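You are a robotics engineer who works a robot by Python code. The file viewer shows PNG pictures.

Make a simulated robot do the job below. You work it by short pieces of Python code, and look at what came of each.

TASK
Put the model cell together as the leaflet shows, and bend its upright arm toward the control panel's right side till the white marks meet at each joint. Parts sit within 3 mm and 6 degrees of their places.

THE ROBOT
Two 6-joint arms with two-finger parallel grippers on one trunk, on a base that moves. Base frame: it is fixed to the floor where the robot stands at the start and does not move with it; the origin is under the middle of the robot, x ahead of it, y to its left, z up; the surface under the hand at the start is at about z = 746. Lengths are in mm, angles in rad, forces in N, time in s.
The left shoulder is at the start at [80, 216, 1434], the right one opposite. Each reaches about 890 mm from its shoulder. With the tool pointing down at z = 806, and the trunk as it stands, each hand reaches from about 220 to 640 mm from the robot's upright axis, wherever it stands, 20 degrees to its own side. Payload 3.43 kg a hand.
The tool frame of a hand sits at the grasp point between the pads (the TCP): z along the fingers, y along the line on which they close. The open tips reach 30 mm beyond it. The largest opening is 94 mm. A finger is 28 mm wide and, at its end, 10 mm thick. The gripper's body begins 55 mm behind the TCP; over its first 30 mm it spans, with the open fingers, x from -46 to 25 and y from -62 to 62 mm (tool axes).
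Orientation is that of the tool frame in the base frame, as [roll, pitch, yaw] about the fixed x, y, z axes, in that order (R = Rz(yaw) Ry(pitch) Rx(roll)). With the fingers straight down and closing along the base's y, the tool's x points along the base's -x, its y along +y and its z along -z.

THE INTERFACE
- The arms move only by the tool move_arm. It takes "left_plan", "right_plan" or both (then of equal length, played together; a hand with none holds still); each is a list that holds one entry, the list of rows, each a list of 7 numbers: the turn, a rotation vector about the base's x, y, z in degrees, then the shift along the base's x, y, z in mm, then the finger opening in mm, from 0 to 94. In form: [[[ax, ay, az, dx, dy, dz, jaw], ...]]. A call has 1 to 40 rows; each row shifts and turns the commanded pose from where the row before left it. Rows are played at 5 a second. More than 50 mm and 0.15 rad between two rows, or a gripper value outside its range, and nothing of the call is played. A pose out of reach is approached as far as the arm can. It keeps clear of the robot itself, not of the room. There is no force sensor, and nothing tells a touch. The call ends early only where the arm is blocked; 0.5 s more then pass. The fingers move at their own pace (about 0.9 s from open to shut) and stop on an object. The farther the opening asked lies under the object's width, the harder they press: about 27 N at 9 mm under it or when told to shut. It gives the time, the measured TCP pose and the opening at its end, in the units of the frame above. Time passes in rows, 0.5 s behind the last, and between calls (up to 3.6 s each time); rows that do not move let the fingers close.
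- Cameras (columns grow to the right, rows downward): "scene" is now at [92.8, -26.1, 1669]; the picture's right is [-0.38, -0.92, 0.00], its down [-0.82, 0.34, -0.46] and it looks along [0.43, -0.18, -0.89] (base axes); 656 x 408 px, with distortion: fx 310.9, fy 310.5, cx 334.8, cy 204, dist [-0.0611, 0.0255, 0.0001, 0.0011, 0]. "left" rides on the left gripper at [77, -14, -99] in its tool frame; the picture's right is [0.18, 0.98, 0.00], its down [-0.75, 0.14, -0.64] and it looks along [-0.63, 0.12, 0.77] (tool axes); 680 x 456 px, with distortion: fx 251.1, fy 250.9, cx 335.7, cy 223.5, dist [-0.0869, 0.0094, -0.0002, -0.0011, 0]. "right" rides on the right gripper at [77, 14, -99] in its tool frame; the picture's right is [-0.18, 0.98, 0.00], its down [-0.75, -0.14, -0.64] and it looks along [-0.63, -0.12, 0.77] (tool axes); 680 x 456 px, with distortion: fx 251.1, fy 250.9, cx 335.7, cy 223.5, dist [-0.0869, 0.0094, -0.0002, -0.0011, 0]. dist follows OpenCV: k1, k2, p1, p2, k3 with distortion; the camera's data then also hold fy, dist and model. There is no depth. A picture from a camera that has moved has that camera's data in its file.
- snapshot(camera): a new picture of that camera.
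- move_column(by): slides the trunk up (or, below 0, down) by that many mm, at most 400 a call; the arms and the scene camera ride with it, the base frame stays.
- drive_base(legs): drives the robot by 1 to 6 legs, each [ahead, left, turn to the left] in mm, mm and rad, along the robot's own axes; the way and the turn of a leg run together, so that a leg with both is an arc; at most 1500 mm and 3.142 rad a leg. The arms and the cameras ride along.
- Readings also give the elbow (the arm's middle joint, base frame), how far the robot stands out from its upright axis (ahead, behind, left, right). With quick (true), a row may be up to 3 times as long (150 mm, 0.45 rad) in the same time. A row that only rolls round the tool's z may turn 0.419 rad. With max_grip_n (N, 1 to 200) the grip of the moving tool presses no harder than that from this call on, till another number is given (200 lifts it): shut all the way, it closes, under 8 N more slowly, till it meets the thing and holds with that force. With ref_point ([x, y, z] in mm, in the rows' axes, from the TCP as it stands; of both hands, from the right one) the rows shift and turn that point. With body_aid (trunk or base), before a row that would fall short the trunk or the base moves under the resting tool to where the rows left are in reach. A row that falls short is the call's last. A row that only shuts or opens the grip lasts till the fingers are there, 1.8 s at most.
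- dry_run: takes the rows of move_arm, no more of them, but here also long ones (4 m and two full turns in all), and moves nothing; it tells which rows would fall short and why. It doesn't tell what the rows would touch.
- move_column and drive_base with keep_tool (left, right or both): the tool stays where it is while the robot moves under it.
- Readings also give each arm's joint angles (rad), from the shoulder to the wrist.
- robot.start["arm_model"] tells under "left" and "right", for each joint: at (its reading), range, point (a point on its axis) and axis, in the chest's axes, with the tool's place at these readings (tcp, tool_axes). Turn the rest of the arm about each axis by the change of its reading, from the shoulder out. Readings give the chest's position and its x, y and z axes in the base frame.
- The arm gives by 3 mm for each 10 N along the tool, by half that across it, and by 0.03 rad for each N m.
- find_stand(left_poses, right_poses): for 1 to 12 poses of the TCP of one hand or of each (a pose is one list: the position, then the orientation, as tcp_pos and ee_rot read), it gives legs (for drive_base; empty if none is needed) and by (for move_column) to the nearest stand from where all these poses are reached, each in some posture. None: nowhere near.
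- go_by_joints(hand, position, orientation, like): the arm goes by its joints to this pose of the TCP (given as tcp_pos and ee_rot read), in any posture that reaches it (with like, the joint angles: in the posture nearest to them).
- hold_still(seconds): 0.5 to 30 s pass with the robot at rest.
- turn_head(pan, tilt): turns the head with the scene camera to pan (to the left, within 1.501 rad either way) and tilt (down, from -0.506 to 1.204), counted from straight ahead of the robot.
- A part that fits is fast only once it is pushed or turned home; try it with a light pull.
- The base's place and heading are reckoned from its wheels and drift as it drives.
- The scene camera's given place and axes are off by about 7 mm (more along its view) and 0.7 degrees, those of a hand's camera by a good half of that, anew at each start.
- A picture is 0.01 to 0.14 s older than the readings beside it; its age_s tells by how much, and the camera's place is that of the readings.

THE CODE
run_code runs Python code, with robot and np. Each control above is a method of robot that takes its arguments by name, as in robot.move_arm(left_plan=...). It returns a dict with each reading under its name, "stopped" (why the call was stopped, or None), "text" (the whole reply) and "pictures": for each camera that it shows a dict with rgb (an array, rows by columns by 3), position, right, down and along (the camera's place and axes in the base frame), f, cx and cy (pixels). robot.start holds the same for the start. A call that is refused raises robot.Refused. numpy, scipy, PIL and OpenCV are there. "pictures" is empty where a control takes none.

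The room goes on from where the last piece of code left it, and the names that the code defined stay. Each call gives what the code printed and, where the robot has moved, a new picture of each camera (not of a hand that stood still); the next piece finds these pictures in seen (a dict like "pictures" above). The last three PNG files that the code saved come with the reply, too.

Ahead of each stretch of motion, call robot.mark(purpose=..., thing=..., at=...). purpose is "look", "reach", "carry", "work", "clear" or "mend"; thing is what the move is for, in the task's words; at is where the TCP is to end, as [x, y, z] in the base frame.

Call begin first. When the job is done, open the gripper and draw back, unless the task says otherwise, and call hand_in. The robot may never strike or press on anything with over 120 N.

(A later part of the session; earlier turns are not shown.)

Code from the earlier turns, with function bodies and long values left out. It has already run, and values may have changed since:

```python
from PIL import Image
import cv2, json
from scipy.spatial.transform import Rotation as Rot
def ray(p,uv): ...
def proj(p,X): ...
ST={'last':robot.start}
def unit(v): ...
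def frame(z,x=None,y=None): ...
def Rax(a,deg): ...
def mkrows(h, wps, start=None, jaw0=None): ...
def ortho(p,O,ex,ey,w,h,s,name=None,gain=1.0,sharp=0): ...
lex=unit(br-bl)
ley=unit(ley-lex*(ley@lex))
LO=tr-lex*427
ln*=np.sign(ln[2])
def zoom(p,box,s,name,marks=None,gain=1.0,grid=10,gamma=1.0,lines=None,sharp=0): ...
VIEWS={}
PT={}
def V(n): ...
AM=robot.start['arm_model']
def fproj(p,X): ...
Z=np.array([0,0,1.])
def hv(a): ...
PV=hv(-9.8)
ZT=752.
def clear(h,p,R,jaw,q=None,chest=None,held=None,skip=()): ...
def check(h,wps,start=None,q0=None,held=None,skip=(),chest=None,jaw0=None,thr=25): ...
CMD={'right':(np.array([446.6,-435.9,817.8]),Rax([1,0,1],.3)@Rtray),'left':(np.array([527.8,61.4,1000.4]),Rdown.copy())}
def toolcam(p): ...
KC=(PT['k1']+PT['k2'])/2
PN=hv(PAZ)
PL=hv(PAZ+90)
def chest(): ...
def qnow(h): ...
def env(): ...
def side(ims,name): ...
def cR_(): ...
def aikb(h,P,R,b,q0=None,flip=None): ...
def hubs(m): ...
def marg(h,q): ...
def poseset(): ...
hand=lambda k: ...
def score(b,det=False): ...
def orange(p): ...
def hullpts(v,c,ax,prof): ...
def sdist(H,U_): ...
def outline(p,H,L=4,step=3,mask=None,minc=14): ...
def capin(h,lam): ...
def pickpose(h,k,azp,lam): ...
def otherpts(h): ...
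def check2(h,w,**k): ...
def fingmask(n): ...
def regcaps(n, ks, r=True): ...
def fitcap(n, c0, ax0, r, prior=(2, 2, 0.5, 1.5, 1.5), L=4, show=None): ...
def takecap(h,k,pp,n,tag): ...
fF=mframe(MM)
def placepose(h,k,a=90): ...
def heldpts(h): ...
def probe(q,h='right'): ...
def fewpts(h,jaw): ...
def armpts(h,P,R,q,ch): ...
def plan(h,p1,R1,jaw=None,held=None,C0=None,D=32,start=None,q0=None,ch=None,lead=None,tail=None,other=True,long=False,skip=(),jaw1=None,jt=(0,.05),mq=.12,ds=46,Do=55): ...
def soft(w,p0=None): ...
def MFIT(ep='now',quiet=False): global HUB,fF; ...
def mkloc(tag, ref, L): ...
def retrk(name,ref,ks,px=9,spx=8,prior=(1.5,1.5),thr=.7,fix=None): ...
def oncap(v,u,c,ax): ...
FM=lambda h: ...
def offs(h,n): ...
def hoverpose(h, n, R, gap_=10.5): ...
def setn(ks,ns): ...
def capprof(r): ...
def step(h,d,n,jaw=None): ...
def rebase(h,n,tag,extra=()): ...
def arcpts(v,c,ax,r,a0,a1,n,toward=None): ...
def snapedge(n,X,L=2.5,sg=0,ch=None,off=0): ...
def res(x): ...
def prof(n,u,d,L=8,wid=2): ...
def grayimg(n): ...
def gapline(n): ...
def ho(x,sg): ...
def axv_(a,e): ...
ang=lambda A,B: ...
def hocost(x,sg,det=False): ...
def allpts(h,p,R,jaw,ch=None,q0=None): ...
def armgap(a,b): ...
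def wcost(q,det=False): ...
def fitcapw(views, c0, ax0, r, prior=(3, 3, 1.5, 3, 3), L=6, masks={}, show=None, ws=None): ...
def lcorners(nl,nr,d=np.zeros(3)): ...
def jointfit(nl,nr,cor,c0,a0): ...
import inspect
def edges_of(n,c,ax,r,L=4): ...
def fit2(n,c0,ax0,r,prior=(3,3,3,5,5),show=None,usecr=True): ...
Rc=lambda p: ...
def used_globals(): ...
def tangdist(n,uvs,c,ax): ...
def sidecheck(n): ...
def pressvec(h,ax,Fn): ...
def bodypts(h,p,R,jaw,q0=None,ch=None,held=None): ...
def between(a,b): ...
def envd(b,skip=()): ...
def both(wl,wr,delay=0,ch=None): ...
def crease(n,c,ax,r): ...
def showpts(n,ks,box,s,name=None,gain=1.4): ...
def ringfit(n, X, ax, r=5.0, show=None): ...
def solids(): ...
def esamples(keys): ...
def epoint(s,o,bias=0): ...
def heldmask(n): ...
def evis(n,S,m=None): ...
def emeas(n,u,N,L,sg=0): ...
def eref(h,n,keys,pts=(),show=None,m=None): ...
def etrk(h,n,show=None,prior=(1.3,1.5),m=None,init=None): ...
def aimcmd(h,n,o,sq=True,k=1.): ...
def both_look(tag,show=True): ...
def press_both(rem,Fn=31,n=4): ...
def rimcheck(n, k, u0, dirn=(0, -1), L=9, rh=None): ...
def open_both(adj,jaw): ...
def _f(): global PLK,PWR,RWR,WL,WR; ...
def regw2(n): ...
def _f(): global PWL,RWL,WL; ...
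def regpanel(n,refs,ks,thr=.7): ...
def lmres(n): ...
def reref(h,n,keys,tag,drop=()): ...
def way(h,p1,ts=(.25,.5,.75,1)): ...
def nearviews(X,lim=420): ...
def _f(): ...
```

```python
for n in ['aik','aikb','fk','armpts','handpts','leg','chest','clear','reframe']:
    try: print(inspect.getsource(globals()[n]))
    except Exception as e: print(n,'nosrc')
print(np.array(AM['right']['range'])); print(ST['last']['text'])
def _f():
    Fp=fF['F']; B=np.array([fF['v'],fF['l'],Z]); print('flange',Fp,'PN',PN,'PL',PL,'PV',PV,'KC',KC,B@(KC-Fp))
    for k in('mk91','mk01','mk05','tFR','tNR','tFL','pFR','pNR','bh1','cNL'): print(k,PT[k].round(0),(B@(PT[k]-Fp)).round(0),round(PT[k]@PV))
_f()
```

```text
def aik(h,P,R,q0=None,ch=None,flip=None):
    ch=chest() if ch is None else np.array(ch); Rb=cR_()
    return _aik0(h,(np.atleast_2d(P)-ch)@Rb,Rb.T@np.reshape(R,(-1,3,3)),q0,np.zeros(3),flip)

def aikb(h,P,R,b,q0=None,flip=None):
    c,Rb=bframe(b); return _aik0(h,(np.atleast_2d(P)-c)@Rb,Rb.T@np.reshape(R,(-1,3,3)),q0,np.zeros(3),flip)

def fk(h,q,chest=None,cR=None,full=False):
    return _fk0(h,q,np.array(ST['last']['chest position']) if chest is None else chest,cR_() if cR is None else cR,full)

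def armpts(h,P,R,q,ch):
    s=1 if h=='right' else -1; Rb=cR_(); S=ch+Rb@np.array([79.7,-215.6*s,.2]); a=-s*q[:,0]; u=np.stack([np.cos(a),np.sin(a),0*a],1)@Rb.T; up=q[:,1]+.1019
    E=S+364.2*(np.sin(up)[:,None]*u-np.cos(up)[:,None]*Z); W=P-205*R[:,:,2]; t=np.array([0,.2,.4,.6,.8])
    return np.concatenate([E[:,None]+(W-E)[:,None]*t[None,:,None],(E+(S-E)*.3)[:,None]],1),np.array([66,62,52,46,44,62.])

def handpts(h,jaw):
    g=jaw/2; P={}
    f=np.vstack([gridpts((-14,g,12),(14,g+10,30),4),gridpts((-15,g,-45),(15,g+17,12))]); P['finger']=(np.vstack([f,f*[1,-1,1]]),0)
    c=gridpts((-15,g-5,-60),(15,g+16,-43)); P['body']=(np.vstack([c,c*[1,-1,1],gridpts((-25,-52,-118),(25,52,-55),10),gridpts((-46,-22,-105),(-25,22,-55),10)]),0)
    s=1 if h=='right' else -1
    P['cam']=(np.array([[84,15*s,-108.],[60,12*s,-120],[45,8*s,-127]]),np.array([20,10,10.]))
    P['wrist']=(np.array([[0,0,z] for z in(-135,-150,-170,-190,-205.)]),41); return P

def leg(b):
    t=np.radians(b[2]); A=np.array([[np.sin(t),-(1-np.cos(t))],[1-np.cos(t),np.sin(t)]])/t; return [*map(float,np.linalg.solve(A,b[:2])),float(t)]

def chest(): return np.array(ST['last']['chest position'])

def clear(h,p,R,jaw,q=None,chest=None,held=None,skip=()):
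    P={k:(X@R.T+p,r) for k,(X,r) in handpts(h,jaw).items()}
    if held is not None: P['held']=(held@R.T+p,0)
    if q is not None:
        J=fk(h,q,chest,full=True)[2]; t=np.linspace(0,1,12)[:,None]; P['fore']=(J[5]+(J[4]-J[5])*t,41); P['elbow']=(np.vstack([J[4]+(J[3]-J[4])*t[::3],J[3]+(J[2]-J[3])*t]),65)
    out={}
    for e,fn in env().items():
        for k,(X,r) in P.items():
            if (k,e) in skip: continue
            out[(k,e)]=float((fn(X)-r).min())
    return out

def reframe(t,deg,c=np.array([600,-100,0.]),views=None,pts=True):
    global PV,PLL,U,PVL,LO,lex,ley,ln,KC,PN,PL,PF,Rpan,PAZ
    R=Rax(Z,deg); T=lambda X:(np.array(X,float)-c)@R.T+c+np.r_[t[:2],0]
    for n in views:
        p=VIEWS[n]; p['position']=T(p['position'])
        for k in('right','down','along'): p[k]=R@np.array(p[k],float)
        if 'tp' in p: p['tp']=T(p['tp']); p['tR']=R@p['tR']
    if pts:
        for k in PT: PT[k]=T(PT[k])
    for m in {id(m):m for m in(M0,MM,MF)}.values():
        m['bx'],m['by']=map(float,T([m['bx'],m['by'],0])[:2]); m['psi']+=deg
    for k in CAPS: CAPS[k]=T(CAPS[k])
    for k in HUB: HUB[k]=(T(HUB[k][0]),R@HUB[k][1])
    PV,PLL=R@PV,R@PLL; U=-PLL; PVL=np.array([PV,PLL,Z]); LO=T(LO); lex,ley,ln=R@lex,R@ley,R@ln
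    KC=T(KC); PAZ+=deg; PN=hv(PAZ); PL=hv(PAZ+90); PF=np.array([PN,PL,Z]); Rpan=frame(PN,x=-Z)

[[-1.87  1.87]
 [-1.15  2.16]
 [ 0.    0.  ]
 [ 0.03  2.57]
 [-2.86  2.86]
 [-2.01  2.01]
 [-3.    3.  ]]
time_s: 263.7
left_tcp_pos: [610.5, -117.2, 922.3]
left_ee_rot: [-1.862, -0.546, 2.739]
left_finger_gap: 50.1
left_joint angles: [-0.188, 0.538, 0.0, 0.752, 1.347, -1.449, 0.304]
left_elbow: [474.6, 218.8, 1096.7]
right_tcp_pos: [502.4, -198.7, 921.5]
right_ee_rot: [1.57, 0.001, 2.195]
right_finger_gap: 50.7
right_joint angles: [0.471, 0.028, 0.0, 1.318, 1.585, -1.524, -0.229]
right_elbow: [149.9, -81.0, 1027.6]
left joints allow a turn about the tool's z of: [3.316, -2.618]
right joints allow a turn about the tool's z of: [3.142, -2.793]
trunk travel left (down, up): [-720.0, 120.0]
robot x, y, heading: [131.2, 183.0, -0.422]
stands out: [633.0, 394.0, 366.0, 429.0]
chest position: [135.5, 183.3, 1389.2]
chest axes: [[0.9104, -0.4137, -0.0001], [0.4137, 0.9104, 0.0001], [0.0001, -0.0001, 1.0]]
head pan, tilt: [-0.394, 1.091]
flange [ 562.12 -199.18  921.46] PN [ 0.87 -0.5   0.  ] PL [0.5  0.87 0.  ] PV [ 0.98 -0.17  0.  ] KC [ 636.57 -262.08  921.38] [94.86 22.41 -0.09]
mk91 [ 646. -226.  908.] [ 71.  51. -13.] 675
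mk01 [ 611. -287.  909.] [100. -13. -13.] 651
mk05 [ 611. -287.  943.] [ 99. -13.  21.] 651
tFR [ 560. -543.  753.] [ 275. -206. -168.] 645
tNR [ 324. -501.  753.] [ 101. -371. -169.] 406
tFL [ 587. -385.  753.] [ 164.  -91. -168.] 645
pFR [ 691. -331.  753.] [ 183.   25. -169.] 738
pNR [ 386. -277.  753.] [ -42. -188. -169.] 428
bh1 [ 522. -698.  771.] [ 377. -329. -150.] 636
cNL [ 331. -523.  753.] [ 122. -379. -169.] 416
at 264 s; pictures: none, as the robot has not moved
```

```python
def Rtop(az_,th):
    # tool leaning th from straight down toward azimuth az_, camera on top
    z=hv(az_)*np.sin(np.radians(th))-Z*np.cos(np.radians(th)); return frame(z,x=unit(Z-z*(Z@z)))
def Rput(th,roll=0.,sg=1):
    # part's axis along -v; the hand comes from the right (roll>0: from above); sg=1: camera on the panel's side
    v,l=fF['d3'],fF['l']; e=l*np.cos(np.radians(roll))-np.cross(v,l)*np.sin(np.radians(roll)); c,s=np.cos(np.radians(th)),np.sin(np.radians(th)); z=-v*c+e*s; return frame(z,x=sg*(v*s+e*c))
def _f():
    Fp=fF['F']; v,l=fF['v'],fF['l']
    for th in(55,60,65,70):
        for sg in(1,-1):
            R=Rput(th,0,sg); out=[]
            for so in(0,15):
                p=Fp+v*(17+so)+l*8-R[:,2]*30; d=clear('right',p,R,40 if so==0 else 25); out.append(sorted((round(x),k) for k,x in d.items() if k[1] not in('fpeg',))[:3])
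            print('block',th,sg,out)
    for th in(65,70,75,80,85):
        for roll in(0,30):
            R=Rput(th,roll,1); out=[]
            for so in(0,10):
                p=Fp+v*(30+17+so)+l*15+R[:,2]*7-R[:,2]*30; d=clear('right',p,R,25 if so==0 else 13); out.append(sorted((round(x),k) for k,x in d.items() if k[1] not in('fpeg',))[:3])
            print('cup',th,roll,out)
_f()
```

```text
block 55 1 [[(8, ('finger', 'ha')), (25, ('cam', 'panel')), (25, ('finger', 'wB'))], [(21, ('finger', 'ha')), (24, ('body', 'panel')), (26, ('finger', 'keys'))]]
block 55 -1 [[(8, ('finger', 'ha')), (15, ('body', 'keys')), (15, ('body', 'panel'))], [(6, ('body', 'panel')), (20, ('body', 'keys')), (21, ('finger', 'ha'))]]
block 60 1 [[(7, ('finger', 'ha')), (24, ('finger', 'wB')), (31, ('finger', 'capsR'))], [(20, ('finger', 'ha')), (31, ('finger', 'keys')), (32, ('body', 'panel'))]]
block 60 -1 [[(7, ('finger', 'ha')), (22, ('body', 'keys')), (22, ('body', 'panel'))], [(14, ('body', 'panel')), (20, ('finger', 'ha')), (25, ('body', 'keys'))]]
block 65 1 [[(7, ('finger', 'ha')), (24, ('finger', 'wB')), (30, ('finger', 'capsR'))], [(19, ('finger', 'ha')), (35, ('finger', 'wB')), (36, ('finger', 'keys'))]]
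block 65 -1 [[(7, ('finger', 'ha')), (24, ('finger', 'wB')), (30, ('body', 'keys'))], [(19, ('finger', 'ha')), (22, ('body', 'panel')), (30, ('body', 'keys'))]]
block 70 1 [[(7, ('finger', 'ha')), (23, ('finger', 'wB')), (29, ('finger', 'wA'))], [(19, ('finger', 'ha')), (35, ('finger', 'wB')), (39, ('finger', 'keys'))]]
block 70 -1 [[(7, ('finger', 'ha')), (23, ('finger', 'wB')), (29, ('finger', 'wA'))], [(19, ('finger', 'ha')), (30, ('body', 'panel')), (35, ('finger', 'wB'))]]
cup 65 0 [[(20, ('finger', 'keys')), (22, ('body', 'panel')), (23, ('body', 'keys'))], [(11, ('finger', 'keys')), (17, ('body', 'panel')), (19, ('body', 'keys'))]]
cup 65 30 [[(-4, ('body', 'keys')), (5, ('body', 'panel')), (11, ('finger', 'keys'))], [(-3, ('body', 'keys')), (-3, ('body', 'panel')), (3, ('finger', 'keys'))]]
cup 70 0 [[(22, ('finger', 'keys')), (28, ('body', 'keys')), (29, ('body', 'panel'))], [(13, ('finger', 'keys')), (23, ('body', 'keys')), (23, ('body', 'panel'))]]
cup 70 30 [[(3, ('body', 'keys')), (13, ('body', 'panel')), (16, ('finger', 'keys'))], [(-3, ('body', 'keys')), (4, ('body', 'panel')), (8, ('finger', 'keys'))]]
cup 75 0 [[(21, ('finger', 'keys')), (32, ('finger', 'panel')), (33, ('finger', 'ha'))], [(12, ('finger', 'keys')), (23, ('finger', 'panel')), (28, ('body', 'keys'))]]
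cup 75 30 [[(10, ('body', 'keys')), (17, ('finger', 'keys')), (20, ('body', 'panel'))], [(1, ('body', 'keys')), (9, ('finger', 'keys')), (11, ('body', 'panel'))]]
cup 80 0 [[(21, ('finger', 'keys')), (31, ('finger', 'panel')), (33, ('finger', 'ha'))], [(12, ('finger', 'keys')), (22, ('finger', 'panel')), (33, ('body', 'keys'))]]
cup 80 30 [[(17, ('body', 'keys')), (17, ('finger', 'keys')), (27, ('body', 'panel'))], [(7, ('body', 'keys')), (9, ('finger', 'keys')), (18, ('body', 'panel'))]]
cup 85 0 [[(21, ('finger', 'keys')), (31, ('finger', 'panel')), (33, ('finger', 'ha'))], [(12, ('finger', 'keys')), (22, ('finger', 'panel')), (38, ('body', 'keys'))]]
cup 85 30 [[(17, ('finger', 'keys')), (24, ('body', 'keys')), (27, ('finger', 'panel'))], [(9, ('finger', 'keys')), (14, ('body', 'keys')), (19, ('finger', 'panel'))]]
at 264 s; pictures: none, as the robot has not moved
```

```python
BLK=(PT['bh1']+PT['bh2'])/2; BAZ=np.degrees(np.arctan2(*(PT['bh2']-PT['bh1'])[1::-1])); CUPS={'c1':np.array([350.,-547,770]),'c2':np.array([345.,-587,770])}
def bestq(P,R,b):
    out=[]
    for fl in(False,True):
        q=aikb('right',P,R,b,flip=fl); out.append((marg('right',q).min(),fl,q))
    return out
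def lastposes(thb,thc,azc):
    Fp=fF['F']; v,l=fF['v'],fF['l']; D={}
    R=Rtop(BAZ,thb); p=BLK*[1,1,0]+Z*(ZT+20)+hv(BAZ)*8-R[:,2]*30; D['bpick']=(np.array([p,p+Z*40]),np.array([R,R]))
    R=Rput(thb); p=Fp+v*20+l*8-R[:,2]*30; D['bput']=(np.array([p-v*8,p+v*15,p+v*15-l*60]),np.array([R]*3))
    for k in CUPS:
        R=Rtop(azc,thc); p=CUPS[k]-R[:,2]*23; D[k]=(np.array([p,p+Z*30,p-hv(azc)*40]),np.array([R]*3))
    R=Rput(thc); p=Fp+v*47-R[:,2]*23; D['cput']=(np.array([p+l*15-v*6,p-l*15+v*10,p-l*70]),np.array([R]*3))
    return D
def _f():
    ch=chest(); hd=np.degrees(np.arctan2(cR_()[1,0],cR_()[0,0])); print(ch,hd)
    for z in(1389,1300,1230,1170):
        D=lastposes(65,70,-70); print(z,{k:[(round(m,2)) for m,fl,q in bestq(*D[k],(ch[0],ch[1],hd,z))] for k in D})
    out=[]; pl=np.array([-PV[1],PV[0],0])
    for thb in(60,65):
      D=lastposes(thb,70,-70)
      for a in(100,50,0):
        for s in(200,150,100,50,0,-50,-100,-150,-200):
            X=PV*a+pl*s
            for hd_ in(-35,-25,-10,5):
                for z in(1389,1340,1290,1240):
                    m={k:max(x[0] for x in bestq(*D[k],(X[0],X[1],hd_,z))) for k in D}; out.append((round(min(m.values()),2),thb,a,s,hd_,z,min(m,key=m.get)))
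    print(ch@PV,ch@pl); out.sort(reverse=True)
    for s in(200,150,100,50,0,-50,-100,-150,-200): print([o for o in out if o[3]==s][:4])
_f()
```

```text
[ 135.5  183.3 1389.2] -24.437790323781158
1389 {'bpick': [np.float64(-1.02), np.float64(-1.02)], 'bput': [np.float64(-0.36), np.float64(-0.36)], 'c1': [np.float64(0.43), np.float64(0.5)], 'c2': [np.float64(0.06), np.float64(0.16)], 'cput': [np.float64(-0.35), np.float64(-0.35)]}
1300 {'bpick': [np.float64(-0.66), np.float64(-0.66)], 'bput': [np.float64(-0.03), np.float64(0.01)], 'c1': [np.float64(0.27), np.float64(0.15)], 'c2': [np.float64(0.13), np.float64(-0.02)], 'cput': [np.float64(-0.02), np.float64(0.05)]}
1230 {'bpick': [np.float64(-0.42), np.float64(-0.42)], 'bput': [np.float64(-0.05), np.float64(0.0)], 'c1': [np.float64(0.13), np.float64(-0.02)], 'c2': [np.float64(0.01), np.float64(-0.13)], 'cput': [np.float64(-0.05), np.float64(0.05)]}
1170 {'bpick': [np.float64(-0.03), np.float64(-0.03)], 'bput': [np.float64(0.02), np.float64(0.02)], 'c1': [np.float64(0.06), np.float64(-0.08)], 'c2': [np.float64(-0.03), np.float64(-0.17)], 'cput': [np.float64(0.07), np.float64(0.07)]}
101.68839725771085 204.0063966231403
[(np.float64(-0.43), 60, 100, 200, -25, 1240, 'bpick'), (np.float64(-0.44), 65, 100, 200, -10, 1290, 'c1'), (np.float64(-0.44), 60, 100, 200, -10, 1290, 'c1'), (np.float64(-0.44), 60, 50, 200, -10, 1240, 'bpick')]
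[(np.float64(-0.28), 60, 100, 150, -25, 1240, 'bpick'), (np.float64(-0.28), 60, 50, 150, -10, 1240, 'bpick'), (np.float64(-0.3), 65, 100, 150, -25, 1240, 'bpick'), (np.float64(-0.3), 65, 50, 150, -10, 1240, 'bpick')]
[(np.float64(0.07), 65, 100, 100, -25, 1240, 'c1'), (np.float64(0.07), 60, 100, 100, -25, 1240, 'c1'), (np.float64(-0.18), 65, 50, 100, -10, 1240, 'c1'), (np.float64(-0.18), 60, 50, 100, -10, 1240, 'c1')]
[(np.float64(0.23), 60, 100, 50, -35, 1240, 'bput'), (np.float64(0.16), 65, 100, 50, -35, 1240, 'bpick'), (np.float64(0.13), 60, 0, 50, -10, 1240, 'bpick'), (np.float64(0.07), 65, 100, 50, -25, 1290, 'c1')]
[(np.float64(0.22), 65, 50, 0, -25, 1240, 'c1'), (np.float64(0.22), 60, 50, 0, -25, 1240, 'c1'), (np.float64(0.17), 65, 100, 0, -35, 1240, 'c1'), (np.float64(0.17), 60, 100, 0, -35, 1240, 'c1')]
[(np.float64(0.22), 65, 50, -50, -25, 1240, 'c1'), (np.float64(0.22), 60, 100, -50, -35, 1290, 'c1'), (np.float64(0.22), 60, 50, -50, -25, 1240, 'c1'), (np.float64(0.2), 60, 0, -50, -10, 1290, 'bpick')]
[(np.float64(0.29), 60, 50, -100, -25, 1290, 'c2'), (np.float64(0.24), 65, 50, -100, -25, 1240, 'c2'), (np.float64(0.24), 60, 50, -100, -25, 1240, 'c2'), (np.float64(0.23), 65, 100, -100, -35, 1290, 'c2')]
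[(np.float64(0.35), 60, 50, -150, -25, 1290, 'c2'), (np.float64(0.3), 65, 100, -150, -35, 1290, 'c2'), (np.float64(0.3), 65, 50, -150, -25, 1240, 'c2'), (np.float64(0.3), 60, 100, -150, -35, 1290, 'c2')]
[(np.float64(0.39), 60, 50, -200, -25, 1290, 'bpick'), (np.float64(0.38), 60, 100, -200, -35, 1290, 'c1'), (np.float64(0.37), 60, 0, -200, -10, 1290, 'c2'), (np.float64(0.36), 65, 100, -200, -35, 1290, 'bpick')]
at 264 s; pictures: none, as the robot has not moved
```

```python
PLv=np.array([-PV[1],PV[0],0])
def viewpose(el,azv,roll,D,uv=(335,70),tgt=None):
    # left tool pose that shows the flange at pixel uv, from elevation el, azv degrees round from the model's left toward the robot
    tgt=fF['F']+fF['v']*15 if tgt is None else tgt
    tc_=toolcam(VIEWS['LW9']); o,d=ray(tc_,uv); w=(fF['l']*np.cos(np.radians(azv))-fF['v']*np.sin(np.radians(azv)))*np.cos(np.radians(el))+Z*np.sin(np.radians(el))
    A=frame(d,x=np.array([1.,0,0])); B=frame(-w,x=-fF['v'])@Rax(Z,roll); R=B@A.T; return tgt+w*D-R@o,R
def _f():
    ch=chest(); hd=-24.44; out=[]
    for a in(100,70,40):
        for s in(0,-50,-100,-150):
            X=PV*a+PLv*s
            for z in(1310,1280,1250):
                b=(X[0],X[1],hd,z); best=None
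                for azc in(-45,-60,-75,-90):
                    D=lastposes(62,70,azc); m={k:bestq(*D[k],b)[1][0] for k in D}; c=(round(float(min(m.values())),2),a,s,z,azc,min(m,key=m.get),round(float(min(m['bput'],m['cput'])),2))
                    best=c if best is None or c>best else best
                out.append(best)
    out.sort(reverse=True)
    for s in(0,-50,-100,-150): print([o for o in out if o[2]==s][:4])
_f()
```

```text
[(0.35, 70, 0, 1250, -90, 'bput', 0.35), (0.32, 100, 0, 1310, -90, 'bput', 0.32), (0.32, 100, 0, 1280, -90, 'bput', 0.32), (0.32, 100, 0, 1250, -90, 'bput', 0.32)]
[(0.46, 70, -50, 1280, -90, 'bput', 0.46), (0.44, 100, -50, 1310, -90, 'bput', 0.44), (0.44, 70, -50, 1250, -90, 'c1', 0.45), (0.43, 100, -50, 1280, -90, 'c1', 0.44)]
[(0.4, 40, -100, 1250, -75, 'c2', 0.58), (0.34, 100, -100, 1310, -90, 'c1', 0.56), (0.33, 70, -100, 1310, -90, 'bpick', 0.57), (0.33, 70, -100, 1280, -90, 'c1', 0.57)]
[(0.42, 40, -150, 1250, -75, 'c1', 0.68), (0.37, 70, -150, 1310, -75, 'c2', 0.69), (0.34, 70, -150, 1280, -75, 'c2', 0.69), (0.32, 40, -150, 1280, -75, 'bpick', 0.69)]
at 264 s; pictures: none, as the robot has not moved
```

```python
def _f():
    global BNEW
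    ch=chest(); hd=-24.44; X=ch-PLv*254; BNEW=(X[0],X[1],hd,1299.); out=[]; E=env(); E.pop('cups'); X0=fewpts('left',50)
    stands=[(ch[0],ch[1],hd,1389.),((ch[0]+X[0])/2,(ch[1]+X[1])/2,hd,1389.),(X[0],X[1],hd,1389.),BNEW]
    for el in(35,45,55,65,75):
        for azv in(-10,10,30,50):
            for roll in range(-180,180,30):
                for D in(200,240):
                    p,R=viewpose(el,azv,roll,D); ms=[marg('left',aikb('left',p,R,b,q0=np.array([0,.5,0,.8,1,-1.4,0]))).min() for b in stands]
                    if min(ms)<.1: continue
                    Q=X0[:,:3]@R.T+p; d=min((fn(Q)-X0[:,3]).min() for fn in E.values())
                    if d>35: out.append((el,azv,roll,D,np.round(ms,2).tolist(),round(d),p.round().tolist(),round(float(Rot.from_matrix(R@CMD['left'][1].T).magnitude()),2)))
    print(len(out))
    for o in sorted(out,key=lambda o:-o[0]*.01-min(o[4]))[:25]: print(o)
_f()
```

```text
1
(35, 50, 90, 200, [0.7, 0.54, 0.33, 0.11], 37, [546.0, -171.0, 1022.0], 2.53)
at 264 s; pictures: none, as the robot has not moved
```

```python
def _f():
    global LV
    ch=chest(); hd=-24.44; X=np.array(BNEW[:2]); E=env(); E.pop('cups'); X0=fewpts('left',50); rng=np.random.default_rng(1); tc_=toolcam(VIEWS['LW9']); m=fingmask('LW9'); C=solids(); out=[]
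    stands=[(ch[0],ch[1],hd,1389.),((ch[0]+X[0])/2,(ch[1]+X[1])/2,hd,1389.),(X[0],X[1],hd,1389.),BNEW]; tg=fF['F']+fF['v']*20
    for i in range(14000):
        R=Rot.from_rotvec(rng.normal(size=3)*.55).as_matrix()@CMD['left'][1]; el=rng.uniform(40,85); a=rng.uniform(-30,70); D=rng.uniform(150,250)
        w=(fF['l']*np.cos(np.radians(a))-fF['v']*np.sin(np.radians(a)))*np.cos(np.radians(el))+Z*np.sin(np.radians(el)); p=tg+w*D-R@tc_['position']
        P=(np.array([tg-fF['v']*22,tg+fF['v']*45+fF['l']*18,tg+fF['v']*45-fF['l']*18,tg])-p)@R
        if ((P-tc_['position'])@tc_['along']).min()<80: continue
        u=fproj(tc_,P)
        if u[:,0].min()<90 or u[:,0].max()>590 or u[:,1].min()<25 or u[:,1].max()>250 or not all(m(x) for x in u): continue
        Q=X0[:,:3]@R.T+p; d=min((fn(Q)-X0[:,3]).min() for fn in E.values())
        if d<38: continue
        ms=[marg('left',aikb('left',p,R,b,q0=np.array([0,.5,0,.8,1,-1.4,0]))).min() for b in stands]
        if min(ms)<.15: continue
        rot=Rot.from_matrix(R@CMD['left'][1].T).magnitude(); out.append((np.sin(np.radians(el))*200/D-.25*rot+min(min(ms),.3),el,a,D,rot,ms,d,p,R,u[3]))
    out.sort(key=lambda o:-o[0]); print(len(out)); LV=out
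    for o in out[:10]: print(np.round(o[:5],2),np.round(o[5],2),round(o[6]),o[7].round(),o[8][:,2],o[9].round())
_f()
```

```text
1
[  0.51  41.26  69.8  245.68   0.85] [0.8  0.57 0.29 0.18] 48 [ 594. -139. 1049.] [-0.07 -0.9  -0.43] [426. 106.]
at 264 s; pictures: none, as the robot has not moved
```

```python
def _f():
    global LV
    ch=chest(); hd=-24.44; X=np.array(BNEW[:2]); E=env(); E.pop('cups'); X0=fewpts('left',50); rng=np.random.default_rng(2); tc_=toolcam(VIEWS['LW9']); m=fingmask('LW9'); out=[]
    stands=[(ch[0],ch[1],hd,1389.),((ch[0]+X[0])/2,(ch[1]+X[1])/2,hd,1389.),(X[0],X[1],hd,1389.),BNEW]; tg=fF['F']+fF['v']*20; cnt=np.zeros(4)
    for i in range(9000):
        el=rng.uniform(45,88); a=rng.uniform(0,120); D=rng.uniform(150,260)
        p,R=viewpose(el,a,rng.uniform(-180,180),D,uv=(rng.uniform(110,570),rng.uniform(40,230)),tgt=tg)
        ms=[marg('left',aikb('left',p,R,b,q0=np.array([0,.5,0,.8,1,-1.4,0]))).min() for b in stands[::-1][:1]]
        if min(ms)<.12: continue
        cnt[0]+=1
        Q=X0[:,:3]@R.T+p; d=min((fn(Q)-X0[:,3]).min() for fn in E.values())
        if d<35: continue
        cnt[1]+=1
        P=(np.array([tg-fF['v']*22,tg+fF['v']*45+fF['l']*18,tg+fF['v']*45-fF['l']*18,tg])-p)@R; u=fproj(tc_,P)
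        if u[:,0].min()<50 or u[:,0].max()>630 or u[:,1].min()<15 or u[:,1].max()>255 or not all(m(x) for x in u): continue
        cnt[2]+=1
        ms=[marg('left',aikb('left',p,R,b,q0=np.array([0,.5,0,.8,1,-1.4,0]))).min() for b in stands]
        rot=Rot.from_matrix(R@CMD['left'][1].T).magnitude(); out.append((np.sin(np.radians(el))*200/D-.25*rot+min(min(ms),.3),el,a,D,rot,ms,d,p,R,u[3]))
    out.sort(key=lambda o:-o[0]); print(cnt); LV=out
    for o in out[:14]: print(np.round(o[:5],2),np.round(o[5],2),round(o[6]),o[7].round(),o[8][:,2],o[8][:,0],o[9].round())
_f()
```

```text
[2016.  263.  190.    0.]
[  0.88  55.81 119.41 207.62   0.86] [0.89 0.68 0.47 0.3 ] 41 [ 558. -239. 1034.] [ 0.09 -0.78 -0.62] [-0.99  0.01 -0.17] [474. 190.]
[  0.86  45.76  95.16 189.17   0.8 ] [1.07 0.83 0.54 0.45] 47 [ 550. -227. 1035.] [-0.16 -0.95 -0.27] [-0.95  0.22 -0.23] [517. 221.]
[  0.83  55.06  88.38 231.54   0.71] [0.94 0.69 0.58 0.39] 47 [ 581. -200. 1078.] [ 0.05 -0.99 -0.14] [-1.   -0.06  0.07] [536. 219.]
[  0.81  62.73  92.71 228.64   0.68] [0.79 0.6  0.38 0.2 ] 39 [ 587. -206. 1052.] [-0.   -0.81 -0.58] [-1.   -0.02  0.04] [459. 164.]
[  0.8   51.83  85.78 227.15   0.75] [0.9  0.67 0.58 0.37] 46 [ 589. -177. 1054.] [ 0.17 -0.97 -0.15] [-0.96 -0.2   0.22] [493. 204.]
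[  0.79  58.53  99.14 247.31   0.79] [0.91 0.64 0.45 0.31] 63 [ 551. -228. 1098.] [-0.1  -0.92 -0.38] [-0.96  0.19 -0.21] [558. 188.]
[  0.78  80.35  79.18 203.59   1.62] [0.22 0.33 0.43 0.24] 49 [ 509. -220. 1008.] [-0.14 -0.81 -0.57] [ 0.28 -0.59  0.76] [203. 222.]
[  0.78  73.96 116.42 162.51   2.82] [0.82 0.7  0.52 0.34] 38 [ 522. -270.  973.] [ 0.54 -0.41 -0.74] [0.84 0.27 0.47] [217. 101.]
[  0.77  75.82 115.   173.15   2.39] [0.98 0.73 0.45 0.25] 46 [ 509. -278.  994.] [ 0.42 -0.72 -0.55] [0.8  0.01 0.6 ] [132. 151.]
[  0.77  63.88  93.3  154.11   2.68] [0.94 0.79 0.42 0.27] 38 [ 525. -271.  989.] [ 0.59 -0.66 -0.46] [0.8  0.4  0.44] [162. 112.]
[  0.76  46.04 109.73 185.51   1.24] [1.01 0.69 0.49 0.32] 44 [ 533. -254. 1045.] [-0.01 -0.87 -0.49] [-0.72  0.34 -0.61] [568. 136.]
[  0.76  85.84  54.97 156.91   2.85] [0.74 0.57 0.49 0.2 ] 38 [ 527. -269.  977.] [ 0.29 -0.45 -0.85] [0.96 0.1  0.28] [206. 103.]
[  0.75  67.24  76.13 222.91   1.51] [0.45 0.54 0.42 0.3 ] 41 [ 481. -195. 1029.] [-0.24 -0.91 -0.33] [ 0.29 -0.39  0.87] [151. 229.]
[  0.74  76.55  79.9  172.56   2.53] [1.01 0.72 0.44 0.25] 46 [ 529. -267.  999.] [ 0.44 -0.68 -0.58] [0.85 0.11 0.51] [166. 156.]
at 264 s; pictures: none, as the robot has not moved
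```

```python
def _f():
    global LV
    E=env(); E.pop('cups'); X0=fewpts('left',50); rng=np.random.default_rng(3); tc_=toolcam(VIEWS['LW9']); m=fingmask('LW9'); out=[]; tg=fF['F']+fF['v']*20; sh=chest()-np.array([*BNEW[:2],BNEW[3]])
    for i in range(14000):
        el=rng.uniform(40,75); a=rng.uniform(30,110); D=rng.uniform(200,330)
        p,R=viewpose(el,a,rng.uniform(-180,180),D,uv=(rng.uniform(130,550),rng.uniform(40,200)),tgt=tg)
        rot=Rot.from_matrix(R@CMD['left'][1].T).magnitude()
        if rot>1.3: continue
        ms=marg('left',aikb('left',p,R,BNEW,q0=np.array([0,.5,0,.8,1,-1.4,0]))).min()
        if ms<.2: continue
        Q=X0[:,:3]@R.T+p; d=min((fn(Q)-X0[:,3]).min() for fn in E.values())
        if d<62: continue
        P=(np.array([tg-fF['v']*22,tg+fF['v']*45+fF['l']*18,tg+fF['v']*45-fF['l']*18,tg])-p)@R; u=fproj(tc_,P)
        if u[:,0].min()<70 or u[:,0].max()>610 or u[:,1].min()<25 or u[:,1].max()>245 or not all(m(x+o) for x in u for o in np.array([[0,0],[18,0],[-18,0],[0,18]])): continue
        sens=np.sqrt(1-(np.cos(np.radians(el))*np.cos(np.radians(a)))**2)
        out.append((sens*250/D-.15*rot+.3*np.sin(np.radians(el))-np.linalg.norm(p+sh-CMD['left'][0])/1500,el,a,D,rot,ms,d,p,R,u[3]))
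    out.sort(key=lambda o:-o[0]); print(len(out),sh); LV=out
    for o in out[:12]: print(np.round(o[:6],2),round(o[6]),o[7].round(),o[8][:,2],o[8][:,0],o[9].round())
_f()
```

```text
46 [ 44.01 250.16  90.2 ]
[  0.83  42.99  84.26 256.96   0.85   0.29] 65 [ 556. -155. 1077.] [-0.02 -0.97 -0.25] [-0.97  0.08 -0.24] [491. 155.]
[  0.82  51.2   87.79 254.94   1.16   0.2 ] 75 [ 562. -186. 1116.] [ 0.05 -0.92 -0.38] [-0.81  0.18 -0.56] [548.  61.]
[  0.79  44.71  76.15 265.09   0.81   0.39] 63 [ 583. -140. 1095.] [ 0.02 -1.   -0.03] [-1.   -0.02 -0.05] [538. 170.]
[  0.77  58.73  84.11 288.61   0.74   0.27] 76 [ 582. -178. 1132.] [ 0.04 -0.96 -0.27] [-1.   -0.02 -0.06] [549. 165.]
[  0.76  50.13  74.53 283.3    0.7    0.29] 63 [ 595. -127. 1087.] [ 0.08 -0.94 -0.34] [-0.99 -0.11  0.05] [468. 131.]
[  0.76  42.95  83.52 276.69   0.81   0.22] 66 [ 558. -131. 1078.] [ 0.05 -0.95 -0.32] [-0.99  0.01 -0.17] [460. 144.]
[  0.72  42.57  73.82 267.06   1.02   0.26] 66 [ 617.  -93. 1080.] [ 0.37 -0.92 -0.12] [-0.93 -0.37 -0.05] [535.  57.]
[  0.7   49.02  65.71 298.39   0.59   0.41] 69 [ 603. -120. 1096.] [ 0.01 -1.   -0.1 ] [-0.93 -0.04  0.36] [484. 196.]
[  0.69  41.37  76.86 272.1    1.16   0.24] 78 [ 568. -133. 1106.] [ 0.02 -0.96 -0.28] [-0.82  0.15 -0.56] [507.  60.]
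[  0.68  42.45  59.33 281.59   0.7    0.3 ] 67 [ 633.  -76. 1036.] [ 0.15 -0.92 -0.36] [-0.9  -0.28  0.34] [434.  83.]
[  0.68  46.77  76.32 297.69   0.82   0.23] 79 [ 584. -114. 1103.] [ 0.09 -0.94 -0.33] [-0.99 -0.04 -0.14] [475. 108.]
[  0.68  40.18  74.35 286.82   0.83   0.39] 66 [ 578. -110. 1099.] [ 0.02 -1.    0.05] [-1.   -0.02 -0.01] [531. 174.]
at 264 s; pictures: none, as the robot has not moved
```

```python
def _f():
    D=lastposes(62,68,-88)
    for k in D:
        for m,fl,q in bestq(*D[k],BNEW): print(k,fl,round(m,2),q[0])
    print(qnow('right'))
_f()
```

```text
bpick False 0.6 [ 0.02  0.48 -0.    0.85 -1.14 -1.07 -1.55]
bpick True 0.6 [ 0.02  0.48 -0.    0.85  2.    1.07  1.59]
bput False -0.13 [-0.13  0.17  0.    1.43  1.56 -1.42 -3.11]
bput True 0.44 [-0.13  0.17  0.    1.43 -1.58  1.42  0.03]
c1 False 0.39 [-0.28 -0.21  0.    1.64 -1.21 -1.35 -1.5 ]
c1 True 0.39 [-0.28 -0.21  0.    1.64  1.93  1.35  1.64]
c2 False 0.39 [-0.13 -0.2   0.    1.63 -1.21 -1.21 -1.56]
c2 True 0.39 [-0.13 -0.2   0.    1.63  1.93  1.21  1.58]
cput False -0.12 [-0.13  0.19  0.    1.41  1.56 -1.31 -3.12]
cput True 0.51 [-0.13  0.19  0.    1.41 -1.58  1.31  0.02]
[ 0.47  0.03  0.    1.32  1.58 -1.52 -0.23]
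at 264 s; pictures: none, as the robot has not moved
```

```python
def _f():
    hd=-24.44; out=[]
    for a in(100,70,40,10):
        for s in(50,0,-50,-100):
            X=PV*a+PLv*s
            for z in(1240,1210,1180,1150):
                b=(X[0],X[1],hd,z); best=None
                for azc in(-60,-75,-88):
                    D=lastposes(62,68,azc); m={k:round(float(bestq(*D[k],b)[0][0]),2) for k in D}; c=(min(m.values()),a,s,z,azc,list(m.values()))
                    best=c if best is None or c[0]>best[0] else best
                out.append(best)
    out.sort(key=lambda o:-o[0])
    for s in(50,0,-50,-100):
        for o in [o for o in out if o[2]==s][:4]: print(o)
_f()
```

```text
(0.25, 70, 50, 1150, -75, [0.81, 0.25, 0.29, 0.36, 0.26])
(0.24, 100, 50, 1150, -88, [0.79, 0.24, 0.4, 0.46, 0.3])
(0.2, 100, 50, 1180, -88, [0.84, 0.2, 0.37, 0.43, 0.22])
(0.19, 40, 50, 1150, -75, [0.61, 0.19, 0.45, 0.51, 0.22])
(0.31, 100, 0, 1150, -88, [0.7, 0.31, 0.37, 0.4, 0.32])
(0.27, 70, 0, 1150, -88, [0.72, 0.27, 0.46, 0.49, 0.29])
(0.22, 100, 0, 1180, -88, [0.75, 0.22, 0.34, 0.37, 0.24])
(0.22, 40, 0, 1150, -75, [0.75, 0.22, 0.41, 0.45, 0.25])
(0.32, 100, -50, 1150, -88, [0.61, 0.32, 0.35, 0.38, 0.34])
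(0.28, 70, -50, 1150, -88, [0.63, 0.28, 0.36, 0.47, 0.31])
(0.24, 40, -50, 1150, -75, [0.66, 0.24, 0.41, 0.41, 0.27])
(0.23, 100, -50, 1180, -88, [0.66, 0.23, 0.36, 0.35, 0.25])
(0.26, 70, -100, 1150, -75, [0.55, 0.3, 0.3, 0.26, 0.33])
(0.25, 40, -100, 1150, -75, [0.58, 0.25, 0.42, 0.42, 0.29])
(0.22, 100, -100, 1180, -88, [0.58, 0.25, 0.22, 0.35, 0.27])
(0.21, 70, -100, 1180, -75, [0.59, 0.21, 0.27, 0.23, 0.24])
at 264 s; pictures: none, as the robot has not moved
```

```python
def _f():
    global BNEW,LV,CHN
    X=chest()-PLv*204; BNEW=(X[0],X[1],-24.44,1160.); CHN=np.array([X[0],X[1],1160.]); D=lastposes(62,68,-88); q0=np.array([0,0,0,1.5,0,-1.2,-2.])
    for k in D:
        b=bodypts('right',D[k][0][0],D[k][1][0],30,q0=q0,ch=CHN); n=len(fewpts('right',30)); print(k,marg('right',b[2]).min().round(2),b[2][0],'hand',envd((b[0][:n],b[1][:n])),'arm',envd((b[0][n:],b[1][n:])))
    E=env(); E.pop('cups'); rng=np.random.default_rng(3); tc_=toolcam(VIEWS['LW9']); m=fingmask('LW9'); out=[]; tg=fF['F']+fF['v']*20; sh=chest()-CHN
    for i in range(16000):
        el=rng.uniform(30,75); a=rng.uniform(20,110); D=rng.uniform(200,360)
        p,R=viewpose(el,a,rng.uniform(-180,180),D,uv=(rng.uniform(130,570),rng.uniform(40,220)),tgt=tg)
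        rot=Rot.from_matrix(R@CMD['left'][1].T).magnitude()
        if rot>1.4: continue
        q=aikb('left',p,R,BNEW,q0=np.array([0,.5,0,.8,1,-1.4,0])); ms=marg('left',q).min()
        if ms<.15: continue
        b=bodypts('left',p,R,50,q0=q[0],ch=CHN); d=min((fn(b[0])-b[1]).min() for fn in E.values())
        if d<58: continue
        P=(np.array([tg-fF['v']*22,tg+fF['v']*45+fF['l']*18,tg+fF['v']*45-fF['l']*18,tg])-p)@R; u=fproj(tc_,P)
        if u[:,0].min()<70 or u[:,0].max()>620 or u[:,1].min()<25 or u[:,1].max()>248 or not all(m(x+o) for x in u for o in np.array([[0,0],[15,0],[-15,0],[0,14]])): continue
        sens=np.sqrt(1-(np.cos(np.radians(el))*np.cos(np.radians(a)))**2)
        out.append((sens*250/D-.15*rot+.3*np.sin(np.radians(el))-np.linalg.norm(p+sh-CMD['left'][0])/1500,el,a,D,rot,ms,d,p,R,u[3],q[0]))
    out.sort(key=lambda o:-o[0]); print(len(out),sh); LV=out
    for o in out[:10]: print(np.round(o[:6],2),round(o[6]),o[7].round(),o[8][:,2],o[8][:,0],o[9].round(),o[10])
_f()
```

```text
bpick 0.79 [ 0.12  0.47 -0.    1.31 -0.94 -1.22 -2.03] hand [(8, 'table'), (61, 'leaflet'), (109, 'cups')] arm [(39, 'table'), (86, 'cups'), (175, 'panel')]
bput 0.3 [-0.02  0.25  0.    1.77  1.55 -1.54 -2.7 ] hand [(1, 'ha'), (11, 'fpeg'), (17, 'wB')] arm [(30, 'table'), (145, 'cups'), (162, 'panel')]
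c1 0.41 [-0.1  -0.21  0.    2.08 -1.09 -1.36 -1.99] hand [(0, 'cups'), (2, 'table'), (192, 'capsR')] arm [(48, 'table'), (188, 'cups'), (225, 'capsR')]
c2 0.47 [ 0.04 -0.18 -0.    2.05 -1.03 -1.25 -2.06] hand [(-6, 'cups'), (2, 'table'), (221, 'capsR')] arm [(48, 'table'), (159, 'cups'), (246, 'capsR')]
cput 0.3 [-0.02  0.26  0.    1.76  1.51 -1.44 -2.7 ] hand [(25, 'fpeg'), (26, 'ha'), (27, 'keys')] arm [(30, 'table'), (144, 'cups'), (159, 'panel')]
1 [ 35.35 200.91 229.2 ]
[  0.23  31.17  25.94 351.04   0.41   0.21] 61 [ 756.  -62. 1059.] [-0.26 -0.96 -0.06] [-0.92  0.23  0.31] [501.  55.] [ 0.41  0.73  0.    1.47  1.67 -1.8   0.95]
at 264 s; pictures: none, as the robot has not moved
```

```python
def leftsearch(CH,N=14000,dmin=55):
    b_=(CH[0],CH[1],-24.44,CH[2]); E=env(); E.pop('cups'); rng=np.random.default_rng(3); tc_=toolcam(VIEWS['LW9']); m=fingmask('LW9'); out=[]; tg=fF['F']+fF['v']*20; sh=chest()-CH; X0=fewpts('left',40)
    for i in range(N):
        el=rng.uniform(28,70); a=rng.uniform(20,110); D=rng.uniform(200,360)
        p,R=viewpose(el,a,rng.uniform(-180,180),D,uv=(rng.uniform(130,580),rng.uniform(40,225)),tgt=tg)
        rot=Rot.from_matrix(R@CMD['left'][1].T).magnitude()
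        if rot>1.4: continue
        q=aikb('left',p,R,b_,q0=np.array([0,.5,0,.8,1,-1.4,0])); ms=marg('left',q).min()
        if ms<.12: continue
        b=bodypts('left',p,R,40,q0=q[0],ch=CH); d=min((fn(b[0])-b[1]).min() for fn in E.values())
        if d<dmin: continue
        P=(np.array([tg-fF['v']*22,tg+fF['v']*45+fF['l']*18,tg+fF['v']*45-fF['l']*18,tg])-p)@R; u=fproj(tc_,P)
        if u[:,0].min()<70 or u[:,0].max()>620 or u[:,1].min()<25 or u[:,1].max()>248 or not all(m(x+o) for x in u for o in np.array([[0,0],[12,0],[-12,0],[0,12]])): continue
        sens=np.sqrt(1-(np.cos(np.radians(el))*np.cos(np.radians(a)))**2)
        out.append((sens*250/D-.15*rot+.5*np.sin(np.radians(el))-np.linalg.norm(p+sh-CMD['left'][0])/1500,el,a,D,rot,ms,d,p,R,u[3],q[0]))
    out.sort(key=lambda o:-o[0]); print(len(out),sh)
    for o in out[:6]: print(np.round(o[:6],2),round(o[6]),o[7].round(),o[8][:,2],o[8][:,0],o[9].round(),o[10])
    return out
def _f():
    global LV,CHN
    for ds,z in((204,1220.),(170,1215.)):
        X=chest()-PLv*ds; CH=np.array([X[0],X[1],z]); D=lastposes(62,68,-88); q0=np.array([0,0,0,1.5,0,-1.2,-2.])
        for k in D:
            b=bodypts('right',D[k][0][0],D[k][1][0],30,q0=q0,ch=CH); n=len(fewpts('right',30)); print(k,round(bestq(*D[k],(CH[0],CH[1],-24.44,z))[0][0],2),b[2][0],'arm',envd((b[0][n:],b[1][n:]))[:1])
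        o=leftsearch(CH)
        if ds==204: LV=o; CHN=CH
_f()
```

```text
bpick 0.82 [ 0.12  0.47 -0.    1.12 -1.01 -1.11 -1.86] arm [(93, 'table')]
bput 0.1 [-0.02  0.21  0.    1.64  1.56 -1.54 -2.88] arm [(75, 'table')]
c1 0.32 [-0.1  -0.23  0.    1.9  -1.13 -1.28 -1.81] arm [(60, 'table')]
c2 0.35 [ 0.04 -0.2  -0.    1.88 -1.09 -1.15 -1.88] arm [(60, 'table')]
cput 0.12 [-0.02  0.22  0.    1.62  1.53 -1.43 -2.88] arm [(75, 'table')]
120 [ 35.35 200.91 169.2 ]
[  1.06  41.17  97.84 212.85   1.36   0.12] 55 [ 542. -201. 1078.] [ 0.14 -0.94 -0.31] [-0.69  0.13 -0.71] [547.  70.] [-0.13  0.23 -0.    2.45  0.81 -1.57  0.37]
[  0.86  36.7   73.74 257.81   0.92   0.35] 57 [ 562. -136. 1082.] [-0.19 -0.98 -0.05] [-0.93  0.2  -0.32] [526. 159.] [ 0.19  0.22  0.    2.22  1.5  -1.58  0.55]
[  0.81  39.78  73.59 286.93   0.72   0.26] 63 [ 565. -115. 1078.] [-0.13 -0.96 -0.24] [-0.98  0.17 -0.13] [459. 158.] [ 0.23  0.27  0.    2.3   1.39 -1.75  0.85]
[  0.79  54.21  53.27 293.03   1.03   0.2 ] 65 [ 651.  -83. 1062.] [ 0.36 -0.83 -0.42] [-0.62 -0.55  0.56] [493. 113.] [ 0.24  0.29  0.    2.37  0.86 -1.71  1.84]
[  0.78  50.48  80.88 309.06   0.84   0.16] 59 [ 568. -138. 1149.] [ 0.04 -1.   -0.02] [-1.   -0.04 -0.07] [579. 184.] [ 0.17  0.29  0.    2.41  1.29 -1.47  1.07]
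[  0.75  35.89  65.97 277.88   0.87   0.3 ] 63 [ 582. -112. 1081.] [-0.21 -0.97 -0.13] [-0.92  0.24 -0.3 ] [492. 132.] [ 0.27  0.29  0.    2.17  1.53 -1.71  0.58]
bpick 0.81 [ 0.18  0.52 -0.    1.06 -1.   -1.06 -1.88] arm [(94, 'table')]
bput 0.11 [ 0.06  0.23 -0.    1.61  1.58 -1.61 -2.87] arm [(72, 'table')]
c1 0.33 [ 0.02 -0.21 -0.    1.9  -1.09 -1.18 -1.89] arm [(59, 'table')]
c2 0.39 [ 0.15 -0.17 -0.    1.86 -1.05 -1.07 -1.96] arm [(59, 'table')]
cput 0.12 [ 0.06  0.25 -0.    1.59  1.55 -1.51 -2.88] arm [(72, 'table')]
146 [ 29.46 167.43 174.2 ]
[  1.07  41.17  97.84 212.85   1.36   0.16] 58 [ 542. -201. 1078.] [ 0.14 -0.94 -0.31] [-0.69  0.13 -0.71] [547.  70.] [-0.23  0.27 -0.    2.4   0.72 -1.54  0.41]
[  1.03  45.19  99.99 244.56   0.78   0.24] 56 [ 521. -200. 1065.] [-0.09 -0.95 -0.31] [-0.97  0.15 -0.19] [494. 224.] [-0.17  0.27 -0.    2.33  0.98 -1.6   0.9 ]
[  1.01  42.19  93.02 230.64   1.2    0.13] 56 [ 559. -172. 1077.] [ 0.2  -0.92 -0.33] [-0.83  0.02 -0.56] [504.  79.] [-0.15  0.25 -0.    2.44  0.72 -1.58  0.63]
[  0.99  38.72  87.61 229.41   1.27   0.16] 60 [ 553. -169. 1065.] [ 0.1  -0.91 -0.41] [-0.74  0.2  -0.64] [472.  80.] [-0.13  0.29 -0.    2.41  0.81 -1.7   0.45]
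[  0.96  42.26  89.29 249.54   0.96   0.24] 55 [ 529. -178. 1076.] [-0.13 -0.93 -0.33] [-0.88  0.27 -0.4 ] [508. 171.] [-0.09  0.32 -0.    2.33  1.09 -1.69  0.67]
[  0.95  57.16  76.22 277.41   0.7    0.27] 56 [ 601. -163. 1109.] [ 0.11 -0.98 -0.15] [-0.97 -0.14  0.21] [533. 198.] [ 0.    0.32  0.    2.3   1.03 -1.44  1.34]
at 264 s; pictures: none, as the robot has not moved
```

```python
def _f():
    global WL,WR,CHN,SH,RBK,PLPOST,PRPOST
    X=chest()-PLv*175; CHN=np.array([X[0],X[1],1205.]); SH=chest()-CHN
    o=LV[2]; PLPOST,Rl=o[7]+Z*4,o[8]; b=bodypts('left',PLPOST,Rl,40,q0=o[10],ch=CHN); print('left post',PLPOST,marg('left',b[2]).min(),envd(b))
    RBK=Rtop(BAZ,62); PRPOST=np.array([480.,-595,865]); b2=bodypts('right',PRPOST,RBK,44,q0=np.array([0,.3,0,1.4,-1,-1.1,-1.9]),ch=CHN); print('right post',marg('right',b2[2]).min(),envd(b2),between(b,b2))
    l=fF['l']; pl=PLPOST+SH; pr=PRPOST+SH
    WL=soft(plan('left',pl,Rl,jaw=50,jaw1=40,lead=l,C0=[CMD['left'][0]+l*70,CMD['left'][0]+l*70+Z*150,pl-Z*80],other=False,jt=(.5,.9))); check('left',WL)
    WR=soft(plan('right',pr,RBK,jaw=50,jaw1=44,lead=-l,C0=[CMD['right'][0]-l*80,[430,-330,960],pr+[-30,20,-40]],other=False,jt=(.5,.9),D=38)); check('right',WR)
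    both(WL,WR)
    # the sweep of the drive and of the trunk
    for t in np.linspace(0,1,5):
        d=-SH*[1,1,0]*t; print('drive',t,envd(bodypts('left',pl+d,Rl,40,q0=o[10],ch=chest()+d))[:1],envd(bodypts('right',pr+d,RBK,44,q0=b2[2][0],ch=chest()+d))[:1])
    print(robot.dry_run(left_plan=[mkrows('left',WL,start=CMD['left'])])['text'][:200]); print(robot.dry_run(right_plan=[mkrows('right',WR,start=CMD['right'])])['text'][:200])
_f()
```

```text
left post [ 564.86 -115.46 1081.54] 0.2607476915171896 [(50, 'tray'), (55, 'table'), (65, 'capsR')]
right post 0.5980146676336675 [(73, 'table'), (101, 'cups'), (122, 'panel')] 254.39497509486097
plan: length 408 top z 1266 margin 0.26 near [(5, 'wA', 0), (6, 'capsR', 0), (14, 'fo', 0), (34, 'wB', 0), (41, 'btn', 1)]
curve 9 rows, bow [ 0.01  0.03 -0.14] pen 0.00
10 rows; max dq/row 0.33; limit margin 0.26; q end [ 0.15  0.32  0.    2.3   1.33 -1.72  0.92] 
  near: [((8.5, 0), ('finger', 'capsR')), ((20.4, 0), ('finger', 'wA'))]
plan: length 302 top z 1049 margin -2.48 near [(3, 'wB', 0), (5, 'capsR', 0), (14, 'ha', 0), (33, 'fpeg', 0), (37, 'wA', 0)]
curve 23 rows, bow [-0.1  -0.19 -0.26] pen 67.36
24 rows; max dq/row 0.25; limit margin -2.48; q end [ 0.03  0.28 -0.    1.71  5.35 -1.41 -2.15] 
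  near: [((6.3, 0), ('finger', 'capsR')), ((16.6, 0), ('finger', 'wB'))]
rows 24 between hands [71, 143, 171, 200, 232, 267, 306, 318, 323, 329, 333, 334, 335, 336, 336, 336, 335, 334, 324, 301, 282, 268, 260, 256, 254]
drive 0.0 [(231, 'tray')] [(51, 'panel')]
drive 0.25 [(231, 'tray')] [(73, 'panel')]
drive 0.5 [(219, 'capsR')] [(106, 'panel')]
drive 0.75 [(187, 'capsR')] [(125, 'panel')]
drive 1.0 [(156, 'eB')] [(150, 'panel')]
every row is in reach
right hand would fall short: row 11, 12, 13, 14, 15, 16, 17, 18, 19, 20, 21, 22, 23 (row 11: joint 4 at its end (1 is at the shoulder); short by 5.0 mm and 0.07 rad; another posture of the arm reaches
at 264 s; pictures: scene
```

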